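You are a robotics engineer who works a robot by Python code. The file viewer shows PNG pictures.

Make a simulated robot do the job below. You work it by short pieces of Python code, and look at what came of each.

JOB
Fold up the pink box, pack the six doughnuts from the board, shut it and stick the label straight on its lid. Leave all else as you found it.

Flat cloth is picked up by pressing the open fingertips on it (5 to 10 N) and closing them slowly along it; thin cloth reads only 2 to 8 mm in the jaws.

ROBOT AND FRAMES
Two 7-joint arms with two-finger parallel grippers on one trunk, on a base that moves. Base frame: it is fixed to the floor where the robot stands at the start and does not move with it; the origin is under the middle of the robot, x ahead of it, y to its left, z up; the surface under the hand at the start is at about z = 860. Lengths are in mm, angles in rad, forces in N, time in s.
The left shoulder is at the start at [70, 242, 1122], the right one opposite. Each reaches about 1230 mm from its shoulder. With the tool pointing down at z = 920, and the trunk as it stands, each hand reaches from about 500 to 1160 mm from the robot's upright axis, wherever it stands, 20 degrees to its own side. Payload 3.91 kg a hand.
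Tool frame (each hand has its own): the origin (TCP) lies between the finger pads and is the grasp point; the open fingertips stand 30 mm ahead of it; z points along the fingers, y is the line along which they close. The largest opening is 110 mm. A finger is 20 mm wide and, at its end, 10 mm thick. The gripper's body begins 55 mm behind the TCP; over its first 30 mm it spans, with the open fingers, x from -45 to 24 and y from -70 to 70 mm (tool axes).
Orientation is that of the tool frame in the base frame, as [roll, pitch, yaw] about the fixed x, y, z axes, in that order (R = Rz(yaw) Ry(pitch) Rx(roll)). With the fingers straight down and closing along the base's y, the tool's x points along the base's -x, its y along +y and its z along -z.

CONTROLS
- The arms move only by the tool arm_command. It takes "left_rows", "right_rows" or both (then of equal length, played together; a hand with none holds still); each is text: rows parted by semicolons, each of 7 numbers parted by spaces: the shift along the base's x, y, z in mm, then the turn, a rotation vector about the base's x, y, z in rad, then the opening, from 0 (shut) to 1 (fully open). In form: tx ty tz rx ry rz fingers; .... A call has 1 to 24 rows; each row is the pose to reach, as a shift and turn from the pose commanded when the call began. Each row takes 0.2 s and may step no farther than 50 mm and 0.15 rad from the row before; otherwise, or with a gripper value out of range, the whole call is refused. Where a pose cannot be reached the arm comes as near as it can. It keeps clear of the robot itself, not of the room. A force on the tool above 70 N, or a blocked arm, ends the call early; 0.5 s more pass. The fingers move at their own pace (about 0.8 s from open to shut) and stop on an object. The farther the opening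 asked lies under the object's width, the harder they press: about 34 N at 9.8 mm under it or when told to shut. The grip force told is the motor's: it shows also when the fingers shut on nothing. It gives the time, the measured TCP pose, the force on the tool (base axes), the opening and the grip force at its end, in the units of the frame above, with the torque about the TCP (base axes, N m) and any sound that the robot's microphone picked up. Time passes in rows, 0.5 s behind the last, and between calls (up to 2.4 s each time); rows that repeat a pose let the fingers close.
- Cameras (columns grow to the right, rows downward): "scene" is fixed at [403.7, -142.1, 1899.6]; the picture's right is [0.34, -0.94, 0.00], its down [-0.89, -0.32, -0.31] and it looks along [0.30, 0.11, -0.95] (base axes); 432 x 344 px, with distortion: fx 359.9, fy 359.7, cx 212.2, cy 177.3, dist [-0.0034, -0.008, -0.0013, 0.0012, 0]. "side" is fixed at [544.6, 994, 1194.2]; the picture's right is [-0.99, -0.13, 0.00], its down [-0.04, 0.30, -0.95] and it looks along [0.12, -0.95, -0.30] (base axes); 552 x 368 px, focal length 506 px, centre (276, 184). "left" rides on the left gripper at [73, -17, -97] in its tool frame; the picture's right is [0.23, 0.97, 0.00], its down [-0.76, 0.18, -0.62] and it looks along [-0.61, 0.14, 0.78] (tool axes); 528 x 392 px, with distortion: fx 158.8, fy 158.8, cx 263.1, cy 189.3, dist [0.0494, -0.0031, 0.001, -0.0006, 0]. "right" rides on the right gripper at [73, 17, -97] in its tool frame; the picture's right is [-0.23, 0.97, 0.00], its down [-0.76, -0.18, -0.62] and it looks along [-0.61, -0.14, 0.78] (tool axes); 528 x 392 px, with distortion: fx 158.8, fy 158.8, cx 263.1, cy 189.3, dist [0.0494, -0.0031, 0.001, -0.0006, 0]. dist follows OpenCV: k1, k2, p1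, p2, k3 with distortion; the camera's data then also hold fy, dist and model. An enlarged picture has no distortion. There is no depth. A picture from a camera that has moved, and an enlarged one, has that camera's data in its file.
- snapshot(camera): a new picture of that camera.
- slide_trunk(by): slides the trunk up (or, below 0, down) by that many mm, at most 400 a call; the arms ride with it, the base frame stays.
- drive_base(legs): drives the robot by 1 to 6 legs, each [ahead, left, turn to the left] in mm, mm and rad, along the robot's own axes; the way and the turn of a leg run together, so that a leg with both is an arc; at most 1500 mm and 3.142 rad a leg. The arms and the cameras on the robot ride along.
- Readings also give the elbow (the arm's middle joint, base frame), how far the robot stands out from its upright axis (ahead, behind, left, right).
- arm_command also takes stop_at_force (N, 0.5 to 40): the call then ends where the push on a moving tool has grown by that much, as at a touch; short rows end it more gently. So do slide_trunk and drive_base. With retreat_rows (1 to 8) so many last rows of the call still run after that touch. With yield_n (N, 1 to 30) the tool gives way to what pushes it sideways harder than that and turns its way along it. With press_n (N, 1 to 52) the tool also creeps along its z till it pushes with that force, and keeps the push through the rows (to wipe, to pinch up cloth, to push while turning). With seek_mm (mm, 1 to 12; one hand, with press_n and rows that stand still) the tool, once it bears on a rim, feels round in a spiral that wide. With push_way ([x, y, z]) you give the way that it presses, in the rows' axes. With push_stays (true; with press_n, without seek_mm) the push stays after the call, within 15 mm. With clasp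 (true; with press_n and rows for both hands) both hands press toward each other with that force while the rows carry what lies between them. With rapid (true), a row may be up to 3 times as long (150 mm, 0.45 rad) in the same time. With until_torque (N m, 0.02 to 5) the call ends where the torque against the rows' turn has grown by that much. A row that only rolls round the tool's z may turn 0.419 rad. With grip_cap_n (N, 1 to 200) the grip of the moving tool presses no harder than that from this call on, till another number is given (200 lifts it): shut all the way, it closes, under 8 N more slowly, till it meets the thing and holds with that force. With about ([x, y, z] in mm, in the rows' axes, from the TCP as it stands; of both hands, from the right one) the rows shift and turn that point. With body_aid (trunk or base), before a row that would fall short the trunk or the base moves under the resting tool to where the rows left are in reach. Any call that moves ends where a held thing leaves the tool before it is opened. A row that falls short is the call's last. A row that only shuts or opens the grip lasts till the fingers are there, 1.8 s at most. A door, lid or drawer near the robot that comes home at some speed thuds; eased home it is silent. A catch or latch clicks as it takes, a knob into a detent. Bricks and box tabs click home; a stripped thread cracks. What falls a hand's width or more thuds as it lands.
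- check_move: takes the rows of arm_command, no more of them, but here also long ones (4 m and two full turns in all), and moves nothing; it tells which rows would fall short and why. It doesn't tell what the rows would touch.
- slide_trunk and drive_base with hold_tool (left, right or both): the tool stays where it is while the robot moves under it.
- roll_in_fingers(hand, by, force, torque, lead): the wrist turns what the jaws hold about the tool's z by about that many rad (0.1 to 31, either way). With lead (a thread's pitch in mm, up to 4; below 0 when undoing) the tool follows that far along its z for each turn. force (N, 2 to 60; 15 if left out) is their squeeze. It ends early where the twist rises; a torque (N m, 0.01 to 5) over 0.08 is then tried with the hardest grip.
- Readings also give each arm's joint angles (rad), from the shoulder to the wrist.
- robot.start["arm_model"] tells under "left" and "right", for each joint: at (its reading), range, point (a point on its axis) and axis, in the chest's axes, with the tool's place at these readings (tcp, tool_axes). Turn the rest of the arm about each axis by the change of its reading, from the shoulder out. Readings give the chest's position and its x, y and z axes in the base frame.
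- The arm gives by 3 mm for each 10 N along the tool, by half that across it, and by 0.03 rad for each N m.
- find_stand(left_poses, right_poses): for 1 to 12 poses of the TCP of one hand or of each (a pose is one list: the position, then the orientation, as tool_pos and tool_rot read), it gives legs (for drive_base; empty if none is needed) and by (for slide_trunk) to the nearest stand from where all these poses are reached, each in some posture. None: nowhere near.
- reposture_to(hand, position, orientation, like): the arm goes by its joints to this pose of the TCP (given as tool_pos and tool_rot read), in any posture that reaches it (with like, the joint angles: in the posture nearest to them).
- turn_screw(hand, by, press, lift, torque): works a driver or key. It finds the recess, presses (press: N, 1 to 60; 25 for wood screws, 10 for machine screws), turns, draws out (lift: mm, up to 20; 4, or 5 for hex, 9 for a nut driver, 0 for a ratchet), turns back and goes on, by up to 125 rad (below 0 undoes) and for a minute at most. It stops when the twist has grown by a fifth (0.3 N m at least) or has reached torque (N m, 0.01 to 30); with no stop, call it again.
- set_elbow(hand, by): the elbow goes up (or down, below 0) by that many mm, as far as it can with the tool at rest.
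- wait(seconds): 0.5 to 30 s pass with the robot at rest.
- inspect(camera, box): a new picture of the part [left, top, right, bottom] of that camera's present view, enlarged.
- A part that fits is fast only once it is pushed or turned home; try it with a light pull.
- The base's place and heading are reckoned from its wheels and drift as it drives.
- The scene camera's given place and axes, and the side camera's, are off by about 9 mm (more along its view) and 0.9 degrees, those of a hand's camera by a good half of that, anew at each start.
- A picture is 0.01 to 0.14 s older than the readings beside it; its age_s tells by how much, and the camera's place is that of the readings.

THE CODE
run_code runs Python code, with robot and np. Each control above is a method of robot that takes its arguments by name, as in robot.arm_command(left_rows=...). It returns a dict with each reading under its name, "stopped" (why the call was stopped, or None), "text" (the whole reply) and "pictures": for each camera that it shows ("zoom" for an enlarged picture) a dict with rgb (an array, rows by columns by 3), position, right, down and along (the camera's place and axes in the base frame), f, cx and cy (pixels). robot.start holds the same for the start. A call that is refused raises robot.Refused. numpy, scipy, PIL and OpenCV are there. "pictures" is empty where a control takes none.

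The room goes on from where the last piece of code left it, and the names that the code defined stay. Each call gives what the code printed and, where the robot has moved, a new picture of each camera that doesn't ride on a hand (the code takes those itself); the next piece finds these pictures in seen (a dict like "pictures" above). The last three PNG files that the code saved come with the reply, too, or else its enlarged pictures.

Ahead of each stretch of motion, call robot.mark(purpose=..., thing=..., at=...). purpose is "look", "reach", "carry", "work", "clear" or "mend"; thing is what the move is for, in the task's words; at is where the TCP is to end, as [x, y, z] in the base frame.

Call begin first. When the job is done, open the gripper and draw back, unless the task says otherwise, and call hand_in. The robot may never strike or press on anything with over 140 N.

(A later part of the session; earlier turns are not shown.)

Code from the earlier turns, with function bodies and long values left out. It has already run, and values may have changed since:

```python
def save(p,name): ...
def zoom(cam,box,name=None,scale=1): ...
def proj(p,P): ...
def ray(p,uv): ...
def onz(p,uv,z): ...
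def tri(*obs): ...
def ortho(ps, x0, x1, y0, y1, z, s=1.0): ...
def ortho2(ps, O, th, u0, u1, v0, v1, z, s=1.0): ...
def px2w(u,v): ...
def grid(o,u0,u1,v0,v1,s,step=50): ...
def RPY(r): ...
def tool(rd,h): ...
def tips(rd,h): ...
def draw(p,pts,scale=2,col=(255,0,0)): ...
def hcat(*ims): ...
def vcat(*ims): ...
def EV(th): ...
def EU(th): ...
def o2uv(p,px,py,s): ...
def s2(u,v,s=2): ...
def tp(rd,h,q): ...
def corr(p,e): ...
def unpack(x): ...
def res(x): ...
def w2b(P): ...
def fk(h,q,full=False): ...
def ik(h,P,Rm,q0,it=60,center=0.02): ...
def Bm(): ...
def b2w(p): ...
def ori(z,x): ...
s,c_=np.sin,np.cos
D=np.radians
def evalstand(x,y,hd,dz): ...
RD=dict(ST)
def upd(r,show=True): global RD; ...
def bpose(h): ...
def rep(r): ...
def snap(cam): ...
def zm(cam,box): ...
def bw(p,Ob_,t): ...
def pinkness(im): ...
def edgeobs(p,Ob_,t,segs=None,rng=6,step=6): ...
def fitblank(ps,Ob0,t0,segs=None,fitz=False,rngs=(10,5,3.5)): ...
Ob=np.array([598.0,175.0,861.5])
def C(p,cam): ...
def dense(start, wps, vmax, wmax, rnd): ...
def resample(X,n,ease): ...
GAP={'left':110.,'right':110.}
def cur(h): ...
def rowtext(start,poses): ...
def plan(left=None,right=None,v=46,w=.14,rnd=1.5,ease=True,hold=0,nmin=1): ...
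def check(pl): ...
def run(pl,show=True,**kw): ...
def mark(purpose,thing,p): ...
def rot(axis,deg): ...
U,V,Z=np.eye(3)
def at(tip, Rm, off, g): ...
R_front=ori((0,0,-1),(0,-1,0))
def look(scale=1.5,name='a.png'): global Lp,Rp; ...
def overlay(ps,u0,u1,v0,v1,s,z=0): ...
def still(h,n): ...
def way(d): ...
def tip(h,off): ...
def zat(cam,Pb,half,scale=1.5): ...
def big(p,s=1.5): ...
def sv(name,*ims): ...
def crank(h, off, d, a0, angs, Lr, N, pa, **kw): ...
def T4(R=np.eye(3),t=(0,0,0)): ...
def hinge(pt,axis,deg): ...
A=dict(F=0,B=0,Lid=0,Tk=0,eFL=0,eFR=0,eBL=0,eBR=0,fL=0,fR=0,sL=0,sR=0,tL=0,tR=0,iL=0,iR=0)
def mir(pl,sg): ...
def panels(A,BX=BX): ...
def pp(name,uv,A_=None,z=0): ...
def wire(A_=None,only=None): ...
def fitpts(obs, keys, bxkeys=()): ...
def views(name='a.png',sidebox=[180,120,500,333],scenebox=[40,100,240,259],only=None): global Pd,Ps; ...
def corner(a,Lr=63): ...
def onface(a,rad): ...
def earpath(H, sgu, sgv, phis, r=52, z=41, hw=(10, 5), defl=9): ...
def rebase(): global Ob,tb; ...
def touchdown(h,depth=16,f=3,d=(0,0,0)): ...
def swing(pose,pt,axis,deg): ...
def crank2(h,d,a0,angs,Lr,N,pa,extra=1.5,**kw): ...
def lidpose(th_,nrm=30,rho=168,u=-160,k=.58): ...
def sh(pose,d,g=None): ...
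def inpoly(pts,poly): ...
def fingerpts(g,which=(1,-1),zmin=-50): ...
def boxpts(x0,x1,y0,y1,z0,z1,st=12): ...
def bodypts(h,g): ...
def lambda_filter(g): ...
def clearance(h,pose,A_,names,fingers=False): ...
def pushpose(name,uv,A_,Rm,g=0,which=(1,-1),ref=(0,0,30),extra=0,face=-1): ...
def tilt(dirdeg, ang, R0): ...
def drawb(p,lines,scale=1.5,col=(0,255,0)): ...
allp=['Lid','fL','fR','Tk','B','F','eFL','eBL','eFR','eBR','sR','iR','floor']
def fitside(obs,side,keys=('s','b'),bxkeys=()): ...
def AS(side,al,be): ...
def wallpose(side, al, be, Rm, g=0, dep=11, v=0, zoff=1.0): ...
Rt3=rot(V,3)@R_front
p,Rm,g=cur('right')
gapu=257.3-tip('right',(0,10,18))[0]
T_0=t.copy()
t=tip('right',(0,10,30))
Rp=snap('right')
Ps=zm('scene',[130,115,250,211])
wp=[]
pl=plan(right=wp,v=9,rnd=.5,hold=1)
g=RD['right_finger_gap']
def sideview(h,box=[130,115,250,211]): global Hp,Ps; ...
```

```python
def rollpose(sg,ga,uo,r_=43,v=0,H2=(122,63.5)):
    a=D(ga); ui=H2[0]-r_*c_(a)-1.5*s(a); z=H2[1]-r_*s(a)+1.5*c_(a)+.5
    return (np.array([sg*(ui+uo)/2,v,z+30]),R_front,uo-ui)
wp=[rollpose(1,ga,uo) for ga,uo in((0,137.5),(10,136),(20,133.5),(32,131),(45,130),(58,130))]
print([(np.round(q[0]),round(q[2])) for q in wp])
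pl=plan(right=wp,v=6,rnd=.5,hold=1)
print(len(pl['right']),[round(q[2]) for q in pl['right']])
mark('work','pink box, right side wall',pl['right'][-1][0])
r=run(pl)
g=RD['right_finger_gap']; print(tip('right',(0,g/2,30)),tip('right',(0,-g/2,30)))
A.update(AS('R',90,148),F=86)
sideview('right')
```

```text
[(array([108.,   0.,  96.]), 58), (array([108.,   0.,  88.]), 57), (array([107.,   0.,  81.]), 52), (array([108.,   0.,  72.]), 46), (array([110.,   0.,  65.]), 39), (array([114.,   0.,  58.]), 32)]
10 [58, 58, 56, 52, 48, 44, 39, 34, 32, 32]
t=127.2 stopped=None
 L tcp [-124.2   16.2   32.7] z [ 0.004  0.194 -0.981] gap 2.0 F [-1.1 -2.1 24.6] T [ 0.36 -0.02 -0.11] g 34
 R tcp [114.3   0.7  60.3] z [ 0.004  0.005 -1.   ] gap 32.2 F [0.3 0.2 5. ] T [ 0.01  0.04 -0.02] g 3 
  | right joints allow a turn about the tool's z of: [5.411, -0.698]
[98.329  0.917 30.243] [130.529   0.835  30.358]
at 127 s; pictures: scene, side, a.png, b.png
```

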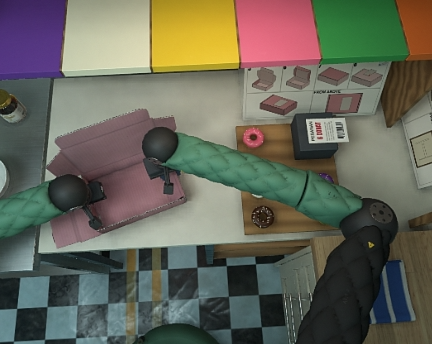

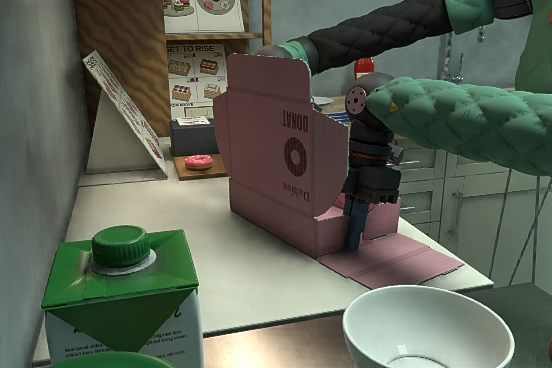

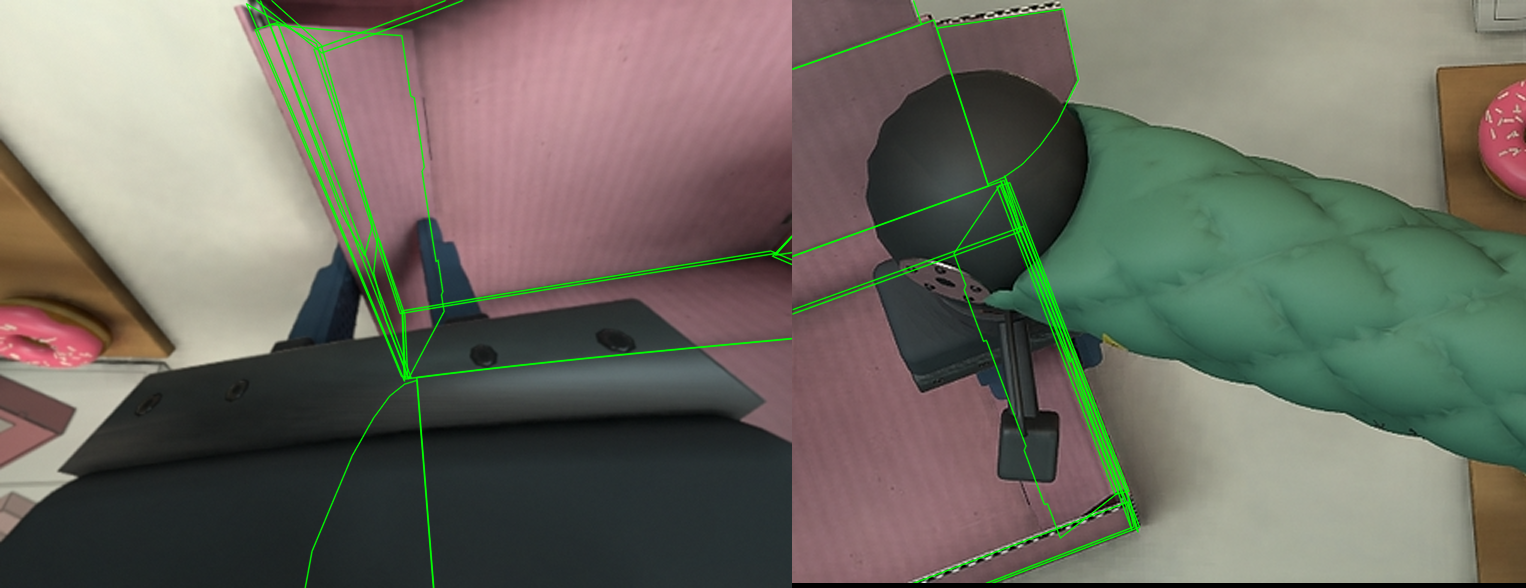

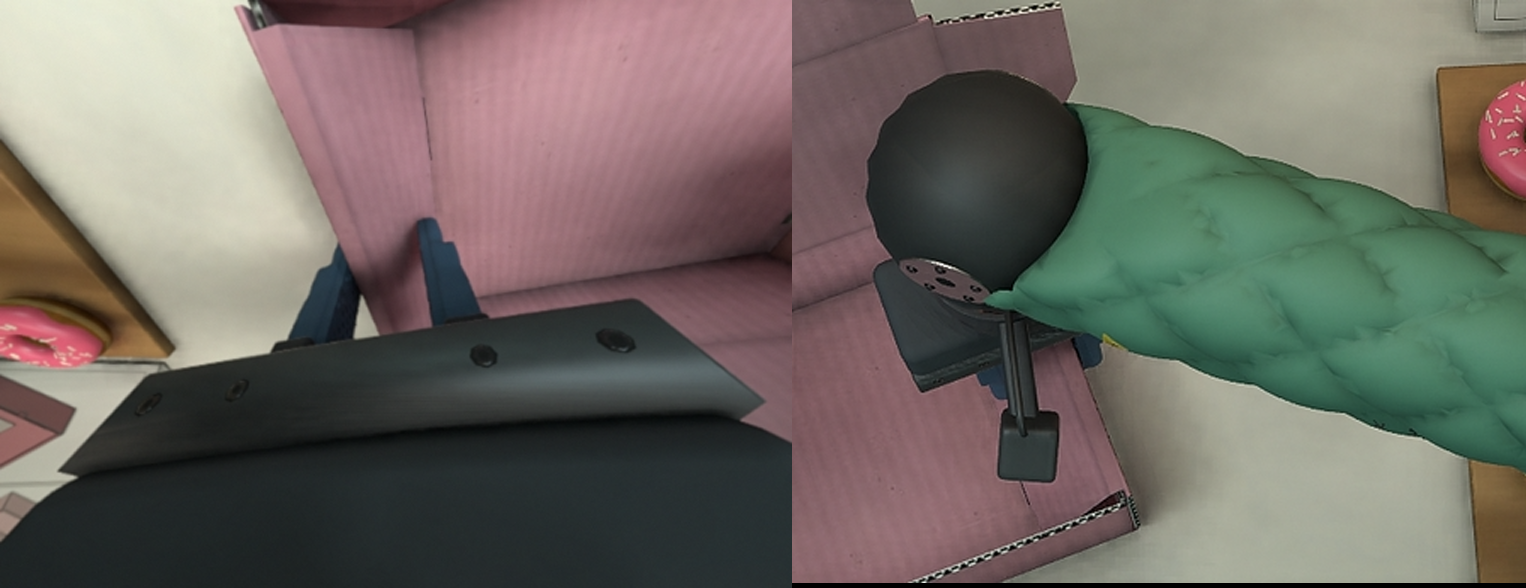

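```python
wp=[rollpose(1,ga,uo) for ga,uo in((68,130),(78,130),(86,130))]
wp.append((np.array([125,0,49.]),R_front,4))
pl=plan(right=wp,v=4,rnd=.5,hold=3)
print(len(pl['right']),[round(q[2]) for q in pl['right']])
mark('work','pink box, right side wall',pl['right'][-1][0])
r=run(pl)
g=RD['right_finger_gap']; print(tip('right',(0,g/2,30)),tip('right',(0,-g/2,30)))
print(r['text'])
A.update(AS('R',90,180),F=89)
sideview('right')
```

```text
9 [30, 27, 22, 17, 9, 4, 4, 4, 4]
t=129.1 stopped=None
 L tcp [-124.3   16.2   32.7] z [ 0.004  0.194 -0.981] gap 2.0 F [ 2.3 -1.9 24.8] T [ 0.16  0.02 -0.12] g 34
 R tcp [121.6  -1.4  57. ] z [-0.028  0.002 -1.   ] gap 18.5 F [-8.6  0.3 20.6] T [-0.    0.81  0.02] g 32 
  | right joints allow a turn about the tool's z of: [5.411, -0.698]
[111.512  -1.302  27.267] [130.005  -1.293  26.756]
clock: 129.1
left_tool_pos: [520.7, 277.0, 894.2]
left_tool_rot: [-3.141, 0.195, -2.426]
left_force: [0.1, -3.0, 24.8]
left_mean force: [0.71, -2.39, 24.53]
left_still pressing with: 25
left_ft_torque: [0.12, -0.11, -0.12]
left_finger_gap: 2.0
left_gripper_force: 34.2
left_joint angles: [1.127, 0.681, -1.422, 2.023, 1.005, -1.587, 1.527]
left_elbow: [120.2, 591.1, 1087.0]
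right_tool_pos: [671.8, 82.2, 918.5]
right_tool_rot: [3.114, 0.002, -2.41]
right_force: [-5.5, 6.6, 20.6]
right_mean force: [-4.84, 7.19, 21.1]
right_ft_torque: [0.6, 0.54, 0.02]
right_finger_gap: 18.5
right_gripper_force: 32.2
right_joint angles: [1.133, 0.759, -1.319, 1.901, -1.874, 1.592, -2.281]
right_elbow: [643.6, -424.6, 1101.1]
right joints allow a turn about the tool's z of: [5.411, -0.698]
trunk travel left (down, up): [-716.0, 224.0]
robot x, y, heading: [-33.0, -121.9, 0.498]
stands out: [773.0, 270.0, 638.0, 676.0]
chest position: [-25.6, -118.2, 1270.4]
chest axes: [[0.8795, 0.4759, -0.0057], [-0.4759, 0.8795, -0.0003], [0.0049, 0.003, 1.0]]
at 129 s; pictures: scene, side, a.png, b.png
```

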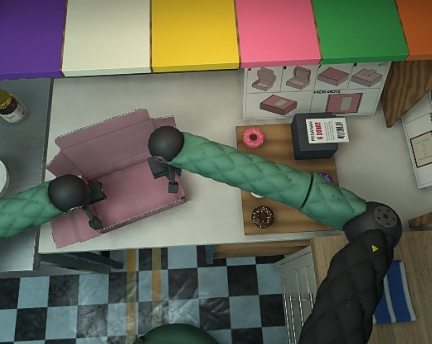

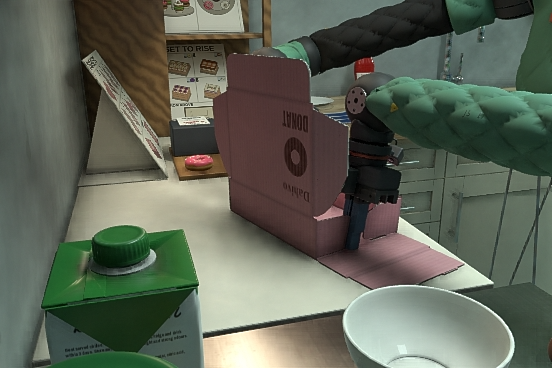

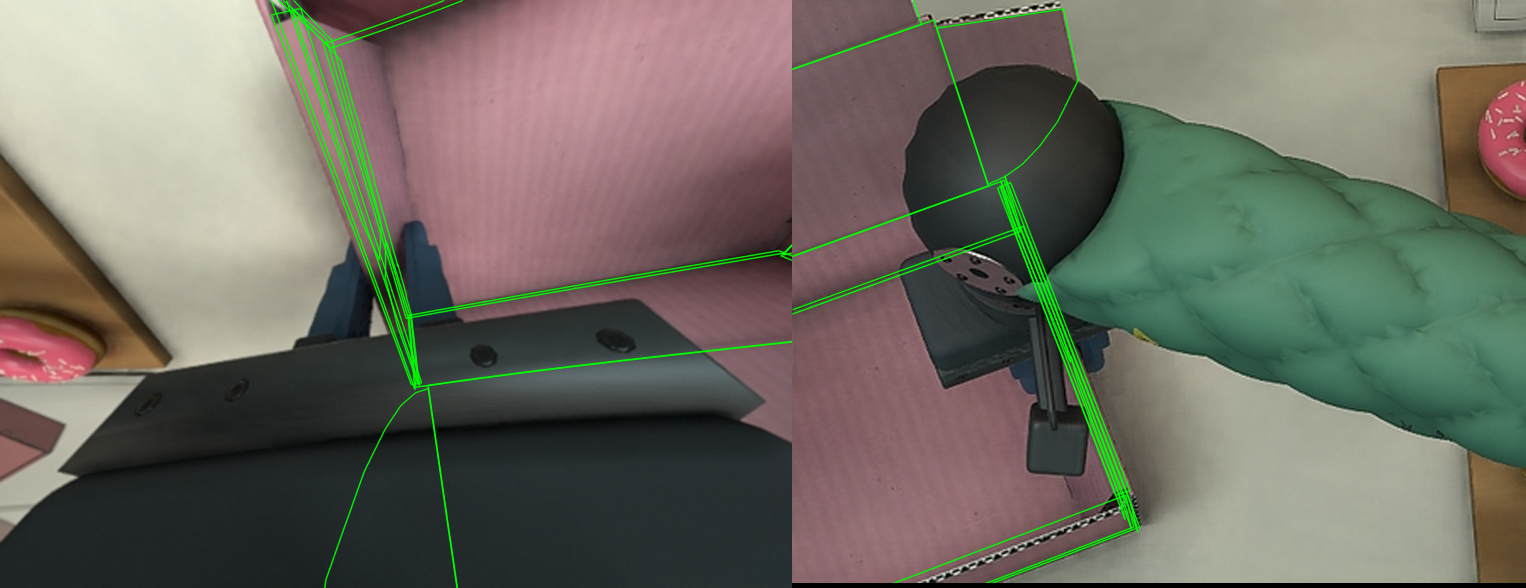

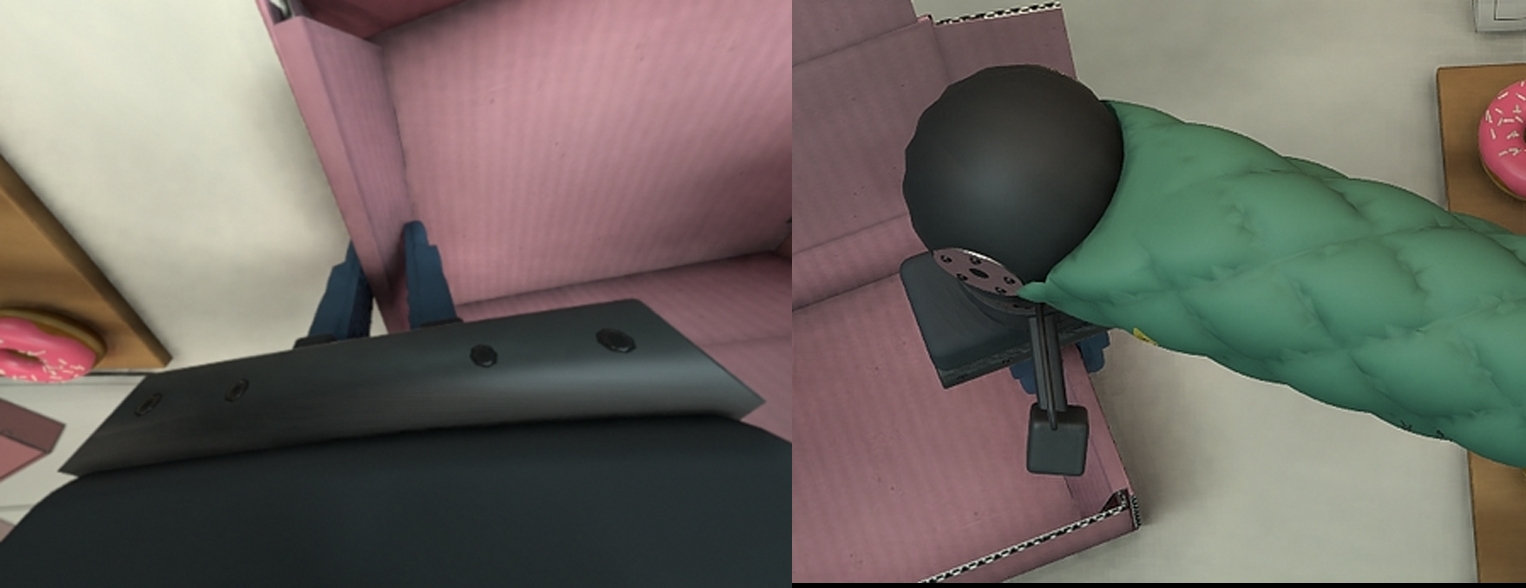

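```python
def rel(h,rows,**kw):
    # rows: (shift in box frame, gap) from the commanded pose
    p,Rm,g=cur(h); return run({h:[(p+np.array(d,float),Rm,gg) for d,gg in rows]},**kw)
mark('work','pink box, right side wall',cur('right')[0]+[2,0,1])
r=rel('right',[((-.5,0,3),4),((-1,0,6),4),((-1,0,8),4),((-1,0,9),4),((-1,0,9),4),((-1,0,9),4)])
g=RD['right_finger_gap']; print(tip('right',(0,g/2,30)),tip('right',(0,-g/2,30)))
sideview('right')
sv('c.png',big(zat('right',(120,-40,20),110)))
```

```text
t=130.4 stopped=None
 L tcp [-124.2   16.2   32.7] z [ 0.004  0.194 -0.981] gap 2.0 F [ 0.3 -2.5 24.2] T [ 0.31 -0.02 -0.15] g 34
 R tcp [121.8  -1.8  57. ] z [-0.03  0.   -1.  ] gap 18.3 F [-5.6  3.6  2.2] T [ 0.05  0.88 -0.08] g 31 
  | right joints allow a turn about the tool's z of: [5.411, -0.698]
[111.717  -1.758  27.284] [130.009  -1.786  26.742]
at 130 s; pictures: scene, side, a.png, b.png, c.png
```

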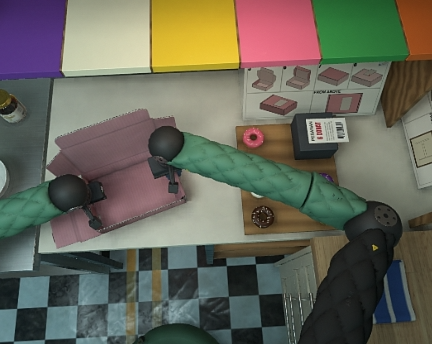

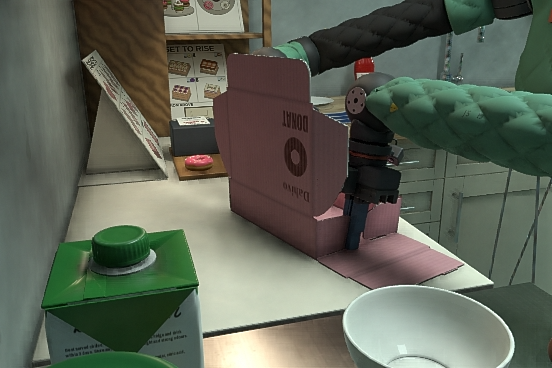

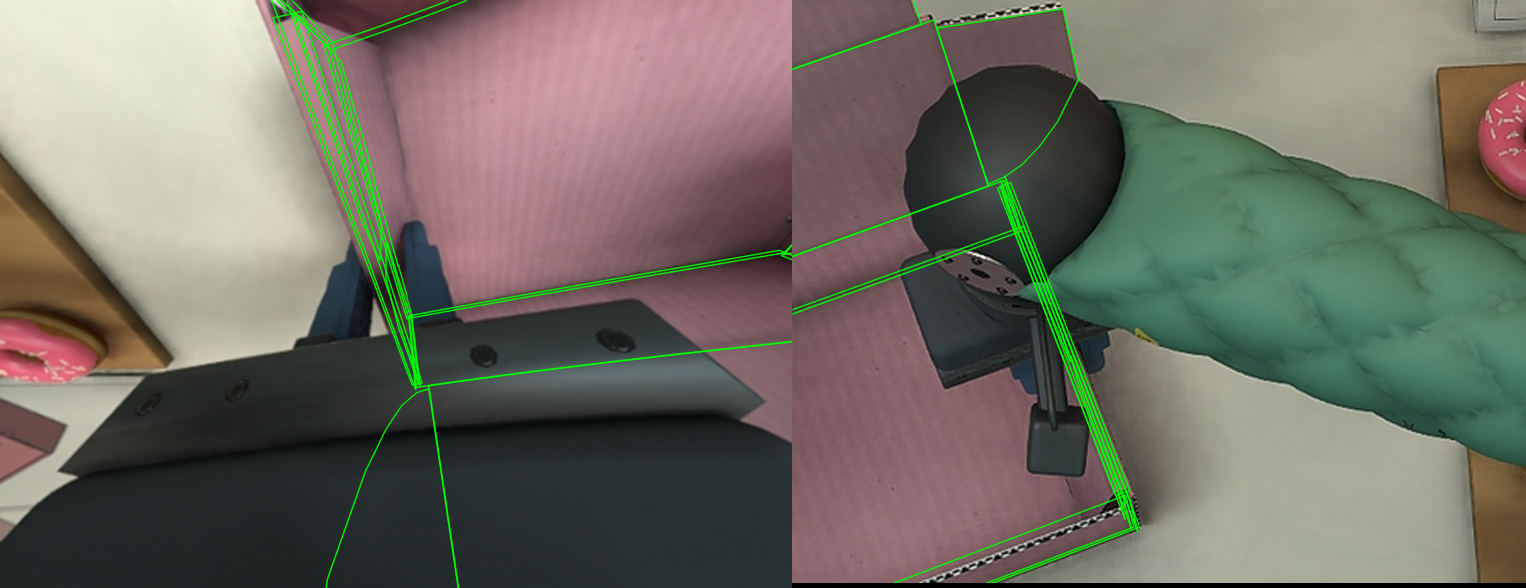

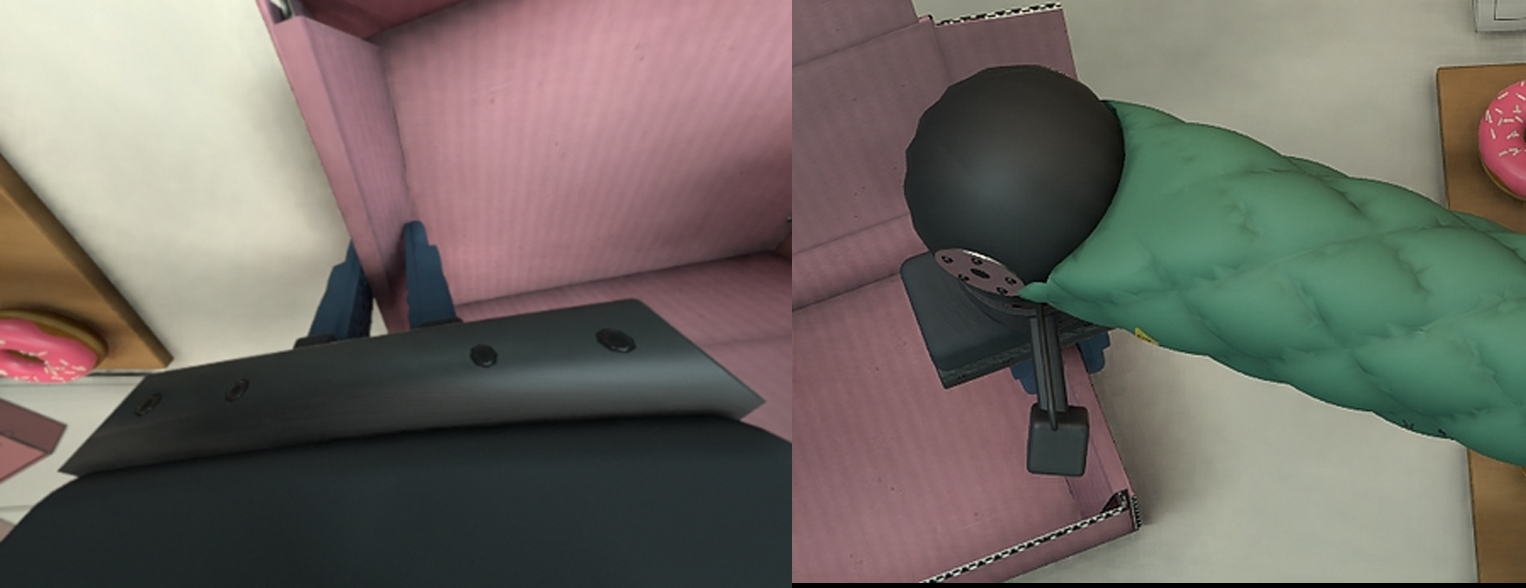

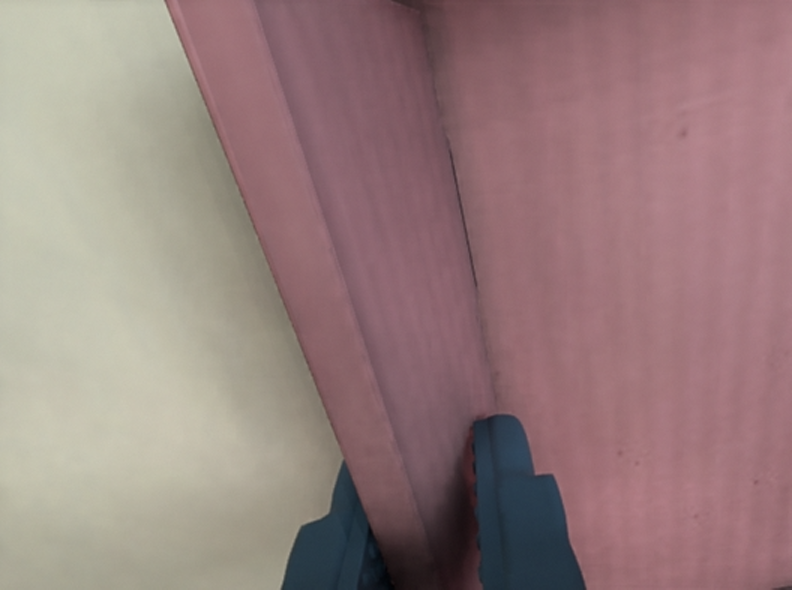

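```python
print('inner wall foot',w2b(onz(Hp,s2(378,44,1.5),Ob[2])))
# commanded pose is about (124,0,58), upright
def cmdrun(h,cmd0,poses,**kw):
    r=robot.arm_command(**{h+'_rows':rowtext(cmd0,poses)},**kw); GAP[h]=poses[-1][2]; CMD[h]=poses[-1]; return upd(r)
CMD={}
def sq(g,z,uo=130.5,sg=1,v=0): return (np.array([sg*(uo-g/2),v,z+30.]),R_front,g)
mark('work','pink box, right side wall',(125,0,36))
r=cmdrun('right',(np.array([123.5,0,58.]),R_front,4),[sq(24,28),sq(30,25,131.5),sq(32,17,131.5),sq(32,9,131.5),sq(32,6,131.5),sq(32,6,131.5)])
g=RD['right_finger_gap']; print(tip('right',(0,g/2,30)),tip('right',(0,-g/2,30)))
Hp=snap('right'); im1=big(Hp)
r=cmdrun('right',CMD['right'],[sq(27,6),sq(22,6),sq(17,6.3),sq(13,6.6),(sq(10,6.6)[0],R_front,8),(sq(10,6.6)[0],R_front,3),(sq(10,6.6)[0],R_front,0),(sq(10,6.6)[0],R_front,0)])
g=RD['right_finger_gap']; print(tip('right',(0,g/2,30)),tip('right',(0,-g/2,30)))
sideview('right')
sv('c.png',im1,big(zat('right',(120,-40,20),110)))
```

```text
inner wall foot [106.05  -79.405   0.   ]
t=132.0 stopped=None
 L tcp [-124.    16.2   32.7] z [ 0.004  0.194 -0.981] gap 2.0 F [-1.1 -1.7 23.2] T [ 0.46 -0.08 -0.06] g 34
 R tcp [115.8  -1.4  34.6] z [-0.009 -0.006 -1.   ] gap 31.7 F [-0.8 -1.4 -1.2] T [-0.    0.08  0.01] g 0 
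  | right joints allow a turn about the tool's z of: [5.411, -0.698]
[99.673 -1.512  4.738] [131.372  -1.625   4.465]
t=133.9 stopped=None
 L tcp [-124.1   16.3   32.7] z [ 0.002  0.192 -0.981] gap 2.0 F [-0.2 -0.7 24.1] T [ 0.27 -0.03 -0.13] g 34
 R tcp [126.5  -2.5  34.3] z [ 0.001 -0.004 -1.   ] gap 8.6 F [-2.7  0.7 -0.3] T [ 0.1  -0.06  0.01] g 34 
  | right joints allow a turn about the tool's z of: [5.411, -0.698]
[122.182  -2.622   4.298] [130.782  -2.635   4.303]
at 134 s; pictures: scene, side, a.png, b.png, c.png
```

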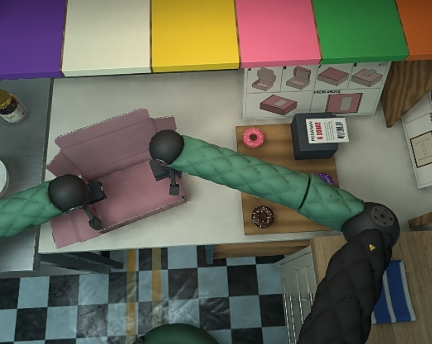

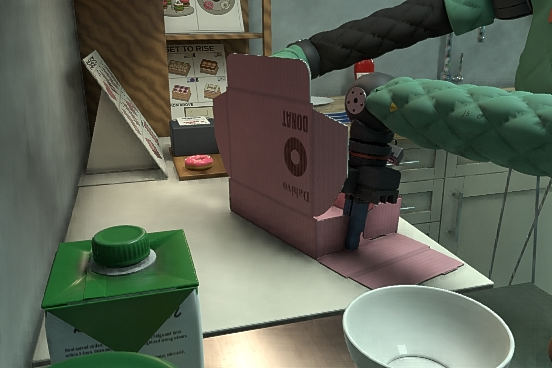

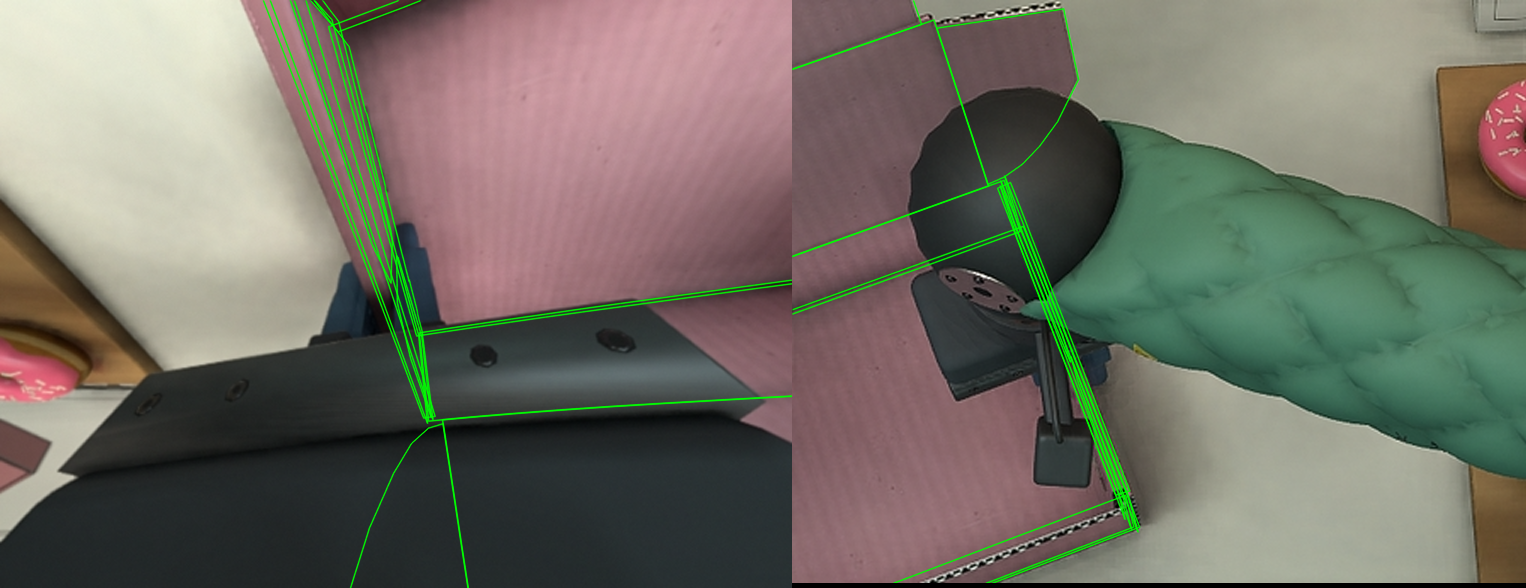

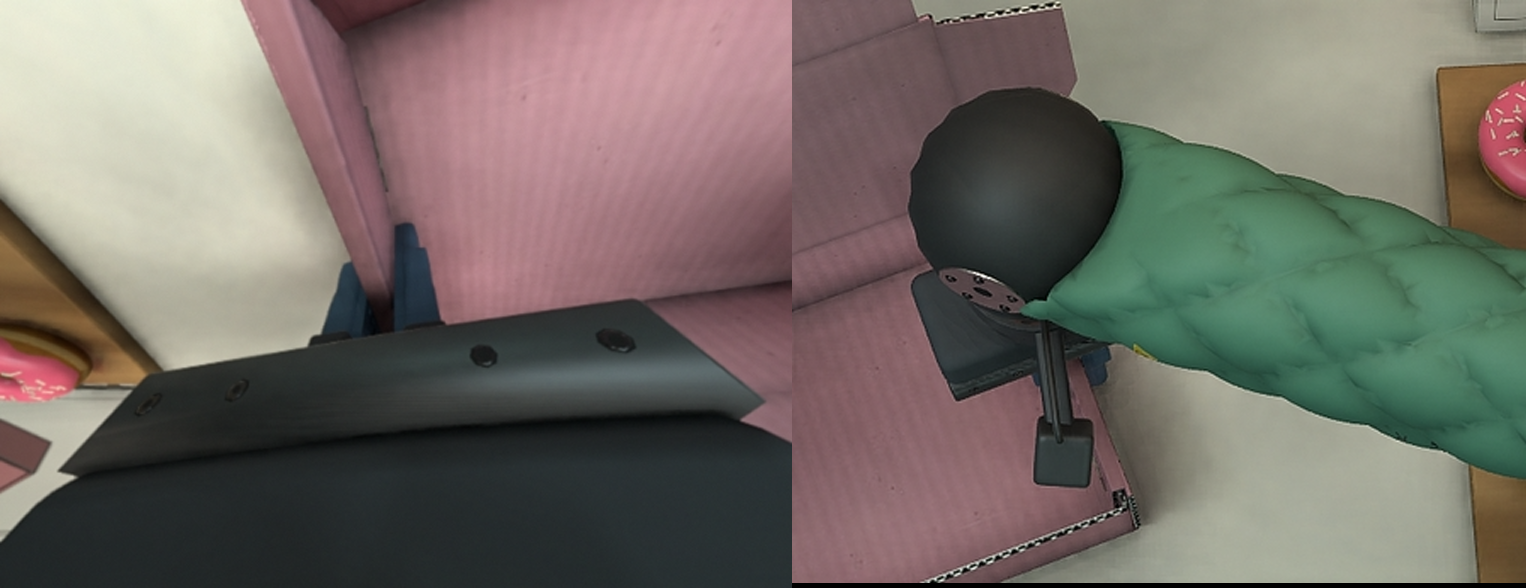

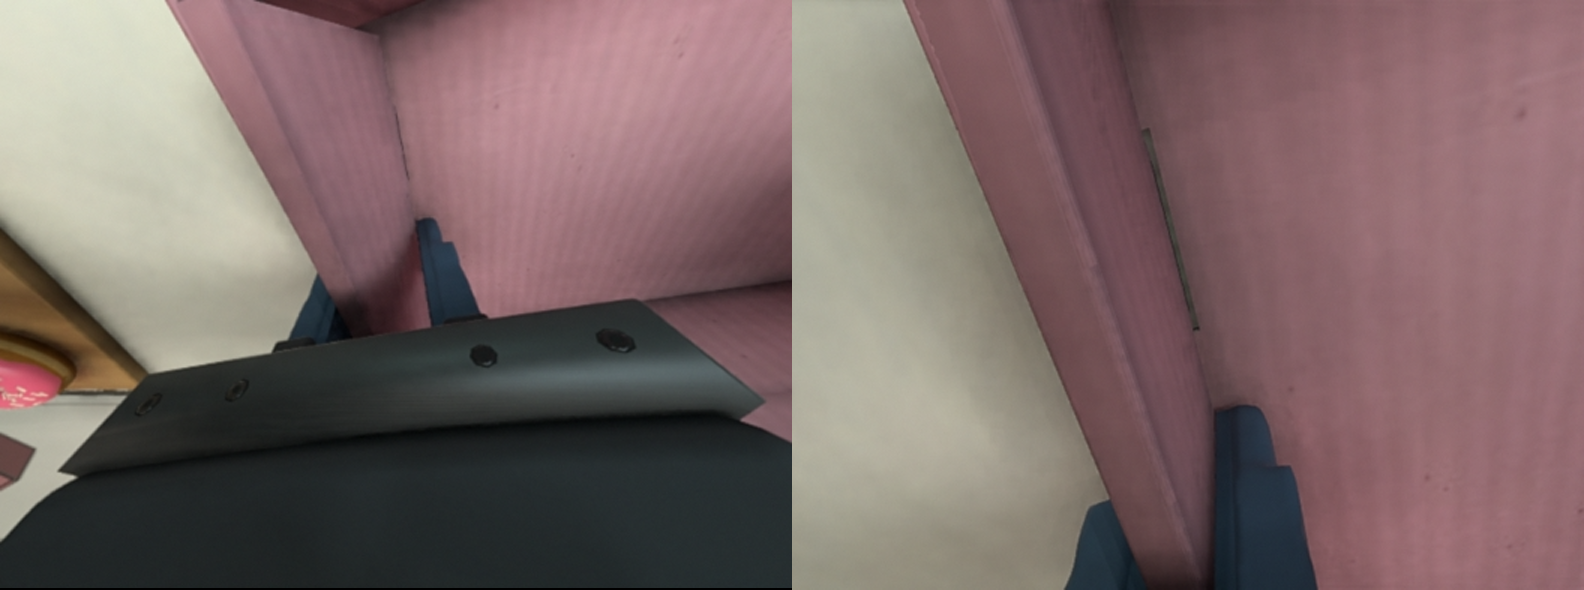

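```python
print(r['text']); print([k for k in r if not k.startswith(('left','right'))])
a=zat('right',(120,-45,0),44); b=zat('scene',(122,-60,20),20); 
sv('a.png',big(a,1.6),big(b,1.8))
```

```text
clock: 133.9
left_tool_pos: [520.9, 276.9, 894.2]
left_tool_rot: [3.141, 0.193, -2.424]
left_force: [-0.7, -0.3, 24.1]
left_mean force: [-1.24, -1.13, 24.33]
left_still pressing with: 25
left_ft_torque: [0.16, -0.22, -0.13]
left_finger_gap: 2.0
left_gripper_force: 34.0
left_joint angles: [1.127, 0.684, -1.422, 2.028, 1.005, -1.588, 1.529]
left_elbow: [117.3, 590.5, 1085.6]
right_tool_pos: [674.2, 77.8, 895.8]
right_tool_rot: [-3.141, -0.004, -2.412]
right_force: [-1.3, 2.5, -0.3]
right_mean force: [-0.54, 2.74, 0.12]
right_ft_torque: [0.02, -0.11, 0.01]
right_finger_gap: 8.6
right_gripper_force: 33.7
right_joint angles: [1.121, 0.754, -1.342, 1.89, -1.909, 1.587, -2.279]
right_elbow: [644.0, -424.0, 1094.8]
right joints allow a turn about the tool's z of: [5.411, -0.698]
trunk travel left (down, up): [-716.0, 224.0]
robot x, y, heading: [-33.0, -121.9, 0.498]
stands out: [774.0, 270.0, 638.0, 674.0]
chest position: [-23.8, -117.2, 1269.7]
chest axes: [[0.8795, 0.4758, -0.0077], [-0.4758, 0.8796, 0.0004], [0.0069, 0.0033, 1.0]]
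['stopped', 'text', 'clock', 'trunk travel left (down, up)', 'robot x, y, heading', 'stands out', 'chest position', 'chest axes', 'pictures']
at 134 s; pictures: a.png
```

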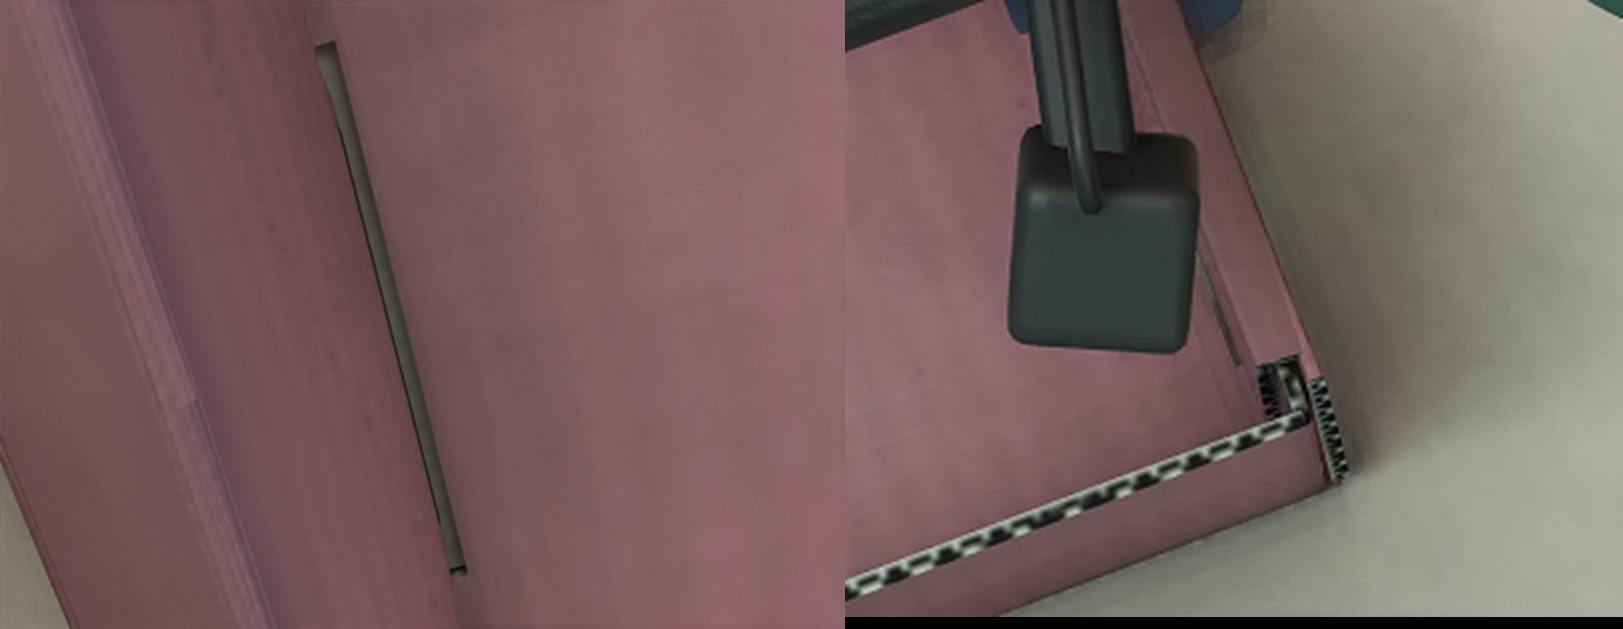

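```python
mark('work','pink box, right side wall',(126,-2,30))
r=rel('right',[((0,0,0),0),((0,0,0),0),((0,0,-1.5),0),((0,0,-3),0),((0,0,-4.5),0),((0,0,-6),0),((0,0,-6),0),((0,0,-6),0)],grip_cap_n=10)
g=RD['right_finger_gap']; print(tip('right',(0,g/2,30)),tip('right',(0,-g/2,30)))
a=zat('right',(120,-45,0),44); b=zat('scene',(122,-60,20),20); 
sv('a.png',big(a,1.6),big(b,1.8))
```

```text
t=135.6 stopped=None
 L tcp [-124.1   16.3   32.7] z [ 0.002  0.192 -0.981] gap 2.0 F [ 0.5  0.5 24.5] T [ 0.16 -0.02 -0.1 ] g 34
 R tcp [126.5  -2.6  33.8] z [-0.002 -0.002 -1.   ] gap 9.3 F [-1.6 -1.4 11.9] T [ 0.05  0.02 -0.02] g 12 
  | right joints allow a turn about the tool's z of: [5.585, -0.698]
[121.841  -2.619   3.808] [131.14   -2.651   3.793]
at 136 s; pictures: scene, side, a.png
```

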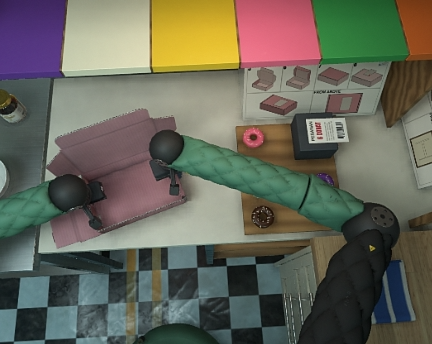

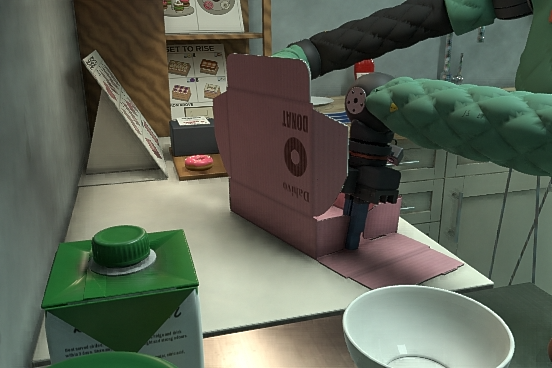

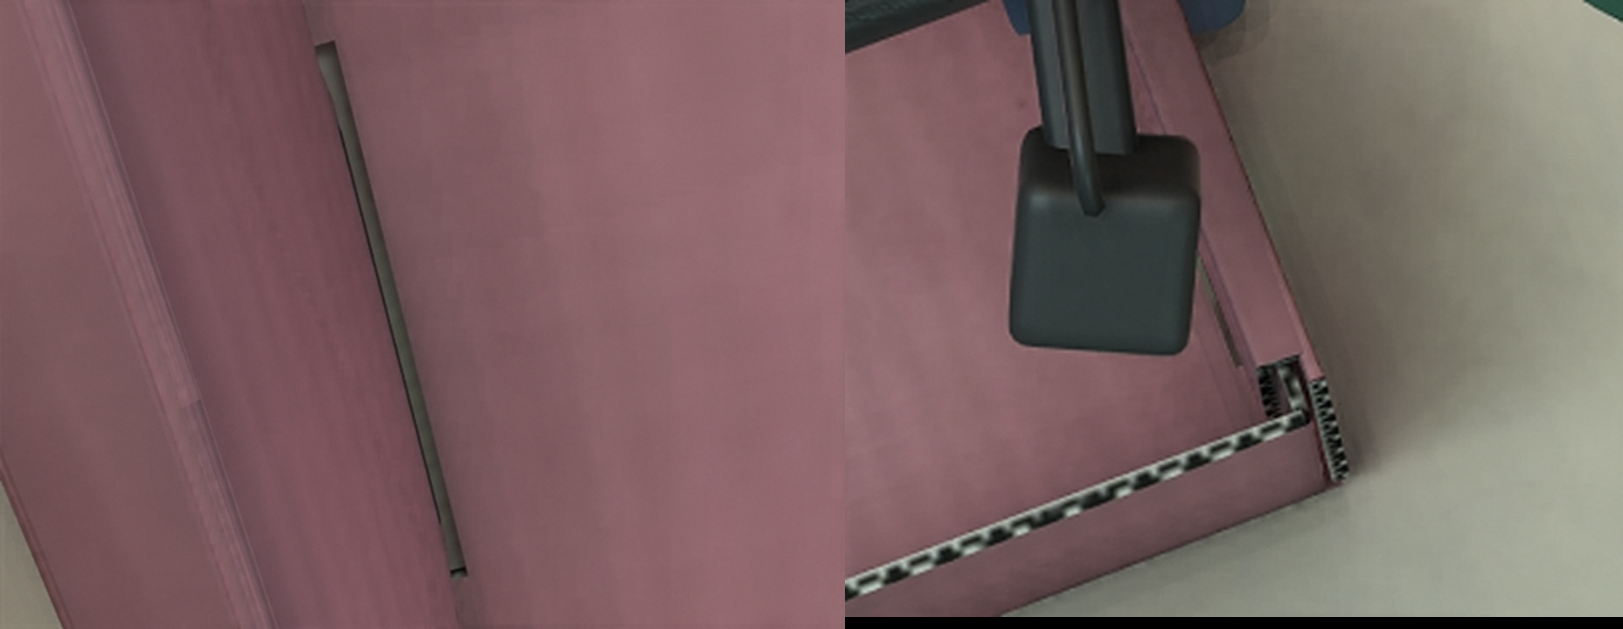

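```python
KN=('tool_pos','tool_rot','force','mean force','still pressing with','ft_torque','finger_gap','gripper_force','joint angles','elbow')
def rep(r):
    out='t=%.1f stopped=%s'%(r.get('clock',-1),r.get('stopped'))
    for h in('left','right'):
        if h+'_tool_pos' in r:
            p,Rm=bpose(h); F=r.get(h+'_mean force',r[h+'_force'])
            out+='\n %s tcp %s z %s gap %.1f F %s T %s g %.0f elb %s'%(h[0].upper(),np.round(p,1),np.round(Rm[:,2],3),r[h+'_finger_gap'],np.round(Bm().T@np.array(F),1),np.round(Bm().T@np.array(r[h+'_ft_torque']),2),r[h+'_gripper_force'],np.round(w2b(r[h+'_elbow'])))
    known=('clock','trunk','robot x','stands','chest','left joints allow','right joints allow','stopped in')+tuple(h+k+':' for h in('left_','right_') for k in KN)
    ex=[l for l in r['text'].split('\n') if not l.startswith(known)]
    print(out, ('\n  >>> '+' | '.join(ex)) if ex else '')
rep(r)
r=rel('right',[((0,0,-2),0),((0,0,-4),0),((0,0,-6),0),((0,0,-7.5),0),((0,0,-7.5),0),((0,0,-7.5),0)])
g=RD['right_finger_gap']; print(tip('right',(0,g/2,30)),tip('right',(0,-g/2,30)))
a=zat('right',(120,-45,0),44); b=zat('scene',(122,-60,20),20); 
sv('a.png',big(a,1.6),big(b,1.8))
```

```text
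t=135.6 stopped=None
 L tcp [-124.1   16.3   32.7] z [ 0.002  0.192 -0.981] gap 2.0 F [ 0.4 -0.6 24.3] T [ 0.16 -0.02 -0.1 ] g 34 elb [-627.  -75.  224.]
 R tcp [126.5  -2.6  33.8] z [-0.002 -0.002 -1.   ] gap 9.3 F [-1.8 -0.1 10.9] T [ 0.05  0.02 -0.02] g 12 elb [ 480. -361.  232.] 
t=136.9 stopped=None
 L tcp [-124.1   16.3   32.7] z [ 0.002  0.192 -0.981] gap 2.0 F [ 0.3 -0.5 23.9] T [ 0.2   0.02 -0.12] g 34 elb [-625.  -72.  225.]
 R tcp [125.   -1.2  31.6] z [-0.004  0.004 -1.   ] gap 9.3 F [-0.5  0.3 21.7] T [ 0.07 -0.02 -0.12] g 11 elb [ 477. -359.  234.] 
  >>> heard: click, click
[120.292  -1.127   1.617] [129.592  -1.113   1.584]
at 137 s; pictures: scene, side, a.png
```

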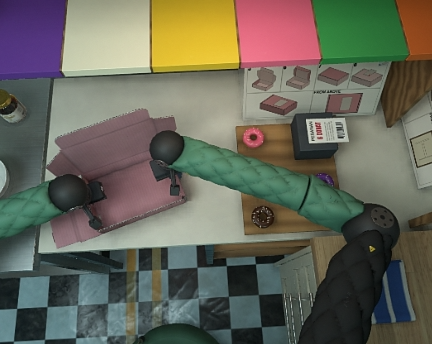

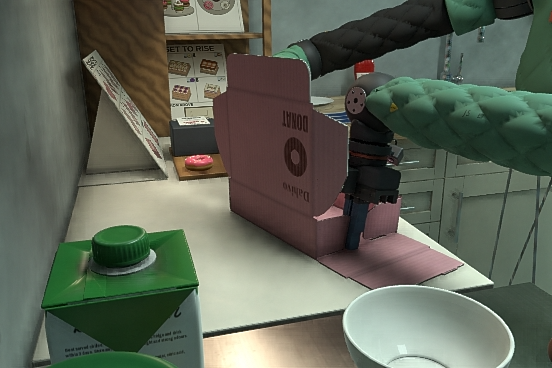

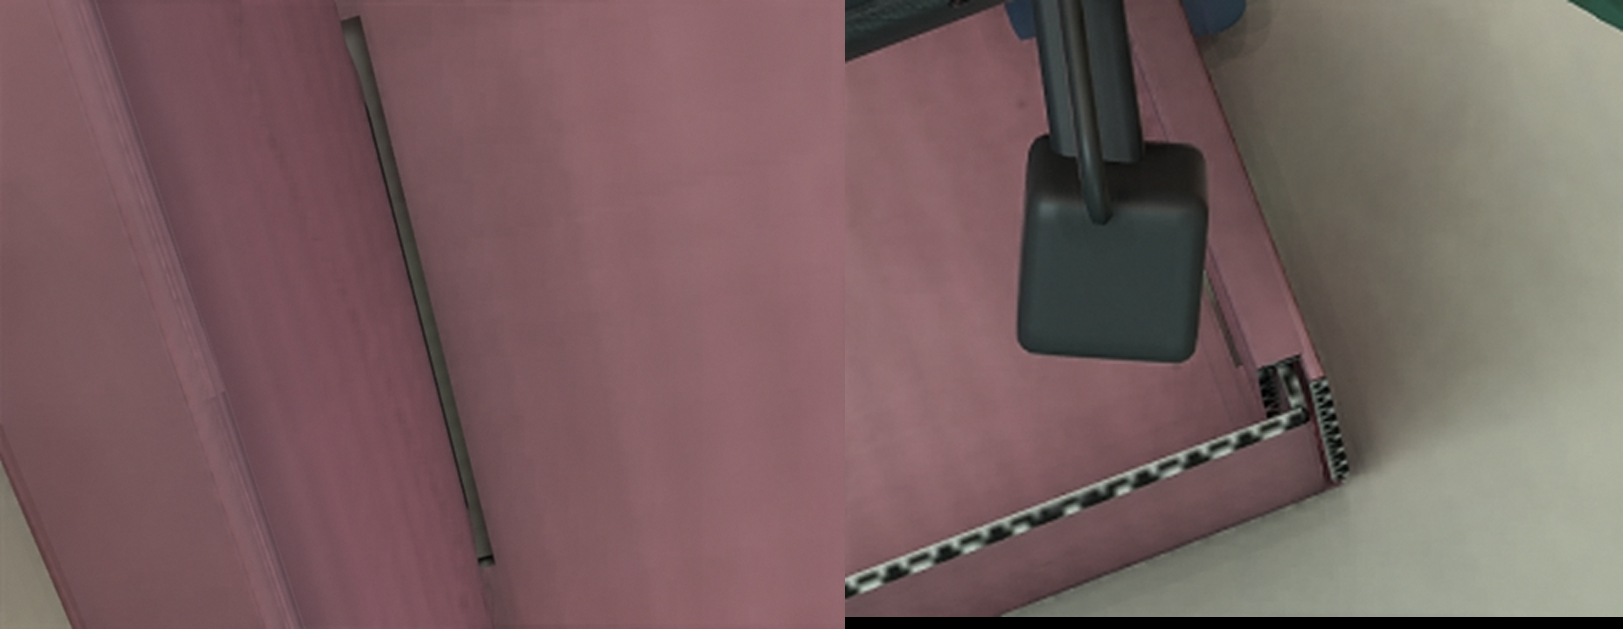

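```python
mark('work','pink box, hold it down',cur('right')[0])
r=run(still('right',3),press_n=25,push_way=[0,0,-1],push_stays=True,grip_cap_n=200)
A.update(AS('R',90,180),F=89,B=89.5,eFR=90,eBR=90,eBL=90,Lid=0,fL=22)
p,Rm,g=cur('left'); zt=Rm[:,2]
Rp35=tilt(262,33,R_front)
cmd0=(p+np.array([0,0,-7.]),Rm,0)
poses=[(p+[0,0,-4],Rm,14),(p+[0,0,-1],Rm,26),(p-zt*22,Rm,30),(p-zt*52,Rm,30)]
mid=plan(left=[(p-zt*75,Rm,26)],v=50)
# continue from the lifted pose to the flap
def seq(h,start,wps,**kw):
    X=dense(start,wps,kw.get('v',40),kw.get('w',.13),kw.get('rnd',.8)); c=(len(X)-1)/20
    return resample(X,int(np.ceil(c+(1.35 if kw.get('ease',True) and c>2.5 else 0))),kw.get('ease',True))
poses+=seq('left',poses[-1],[(p-zt*85,Rm,24),at((-155,30,135),Rp35,(0,0,30),0),at((-158,46,140),Rp35,(0,0,30),0)],v=32)
for q in poses[2:]: print(np.round(q[0]+q[1]@[0,0,30]),round(q[2]),clearance('left',q,A,allp,True))
mark('reach','pink box, lid',poses[-1][0])
r=cmdrun('left',cmd0,poses)
print(tip('left',(0,0,30)))
views('a.png',sidebox=[120,30,540,310],scenebox=[20,70,270,269])
```

```text
t=137.7 stopped=None
 L tcp [-124.1   16.3   32.7] z [ 0.002  0.192 -0.981] gap 2.0 F [ 0.6 -0.3 24. ] T [ 0.06  0.07 -0.17] g 35 elb [-625.  -72.  225.]
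 R tcp [125.   -1.2  31.6] z [-0.004  0.001 -1.   ] gap 8.9 F [-0.8 -0.5 23.6] T [ 0.54 -0.06 -0.13] g 34 elb [ 478. -361.  231.] 
[-124.   18.   25.] 30 {'floor': 23, 'eFL': 13, 'eBL': 12, 'fL': 27}
[-124.   12.   54.] 30 {'eFL': 14, 'eBL': 13}
[-124.    9.   68.] 27 {'eFL': 23, 'eBL': 21}
[-128.    9.   92.] 21 {}
[-137.   16.  106.] 14 {}
[-146.   23.  121.] 7 {}
[-155.   34.  135.] 1 {'fL': 21}
[-158.   46.  140.] 0 {'fL': 10}
t=140.8 stopped=None
 L tcp [-158.8   29.   163.3] z [ 0.076  0.528 -0.846] gap 0.1 F [ 0.3  0.2 -0.2] T [0.02 0.01 0.03] g 27 elb [-674.  -77.  282.]
 R tcp [125.1  -1.2  31.5] z [-0.005  0.005 -1.   ] gap 8.8 F [ 0.8 -3.7 24.9] T [ 1.28 -0.1  -0.15] g 35 elb [ 481. -364.  231.] 
[-156.524   44.846  137.919]
at 141 s; pictures: scene, side, a.png
```

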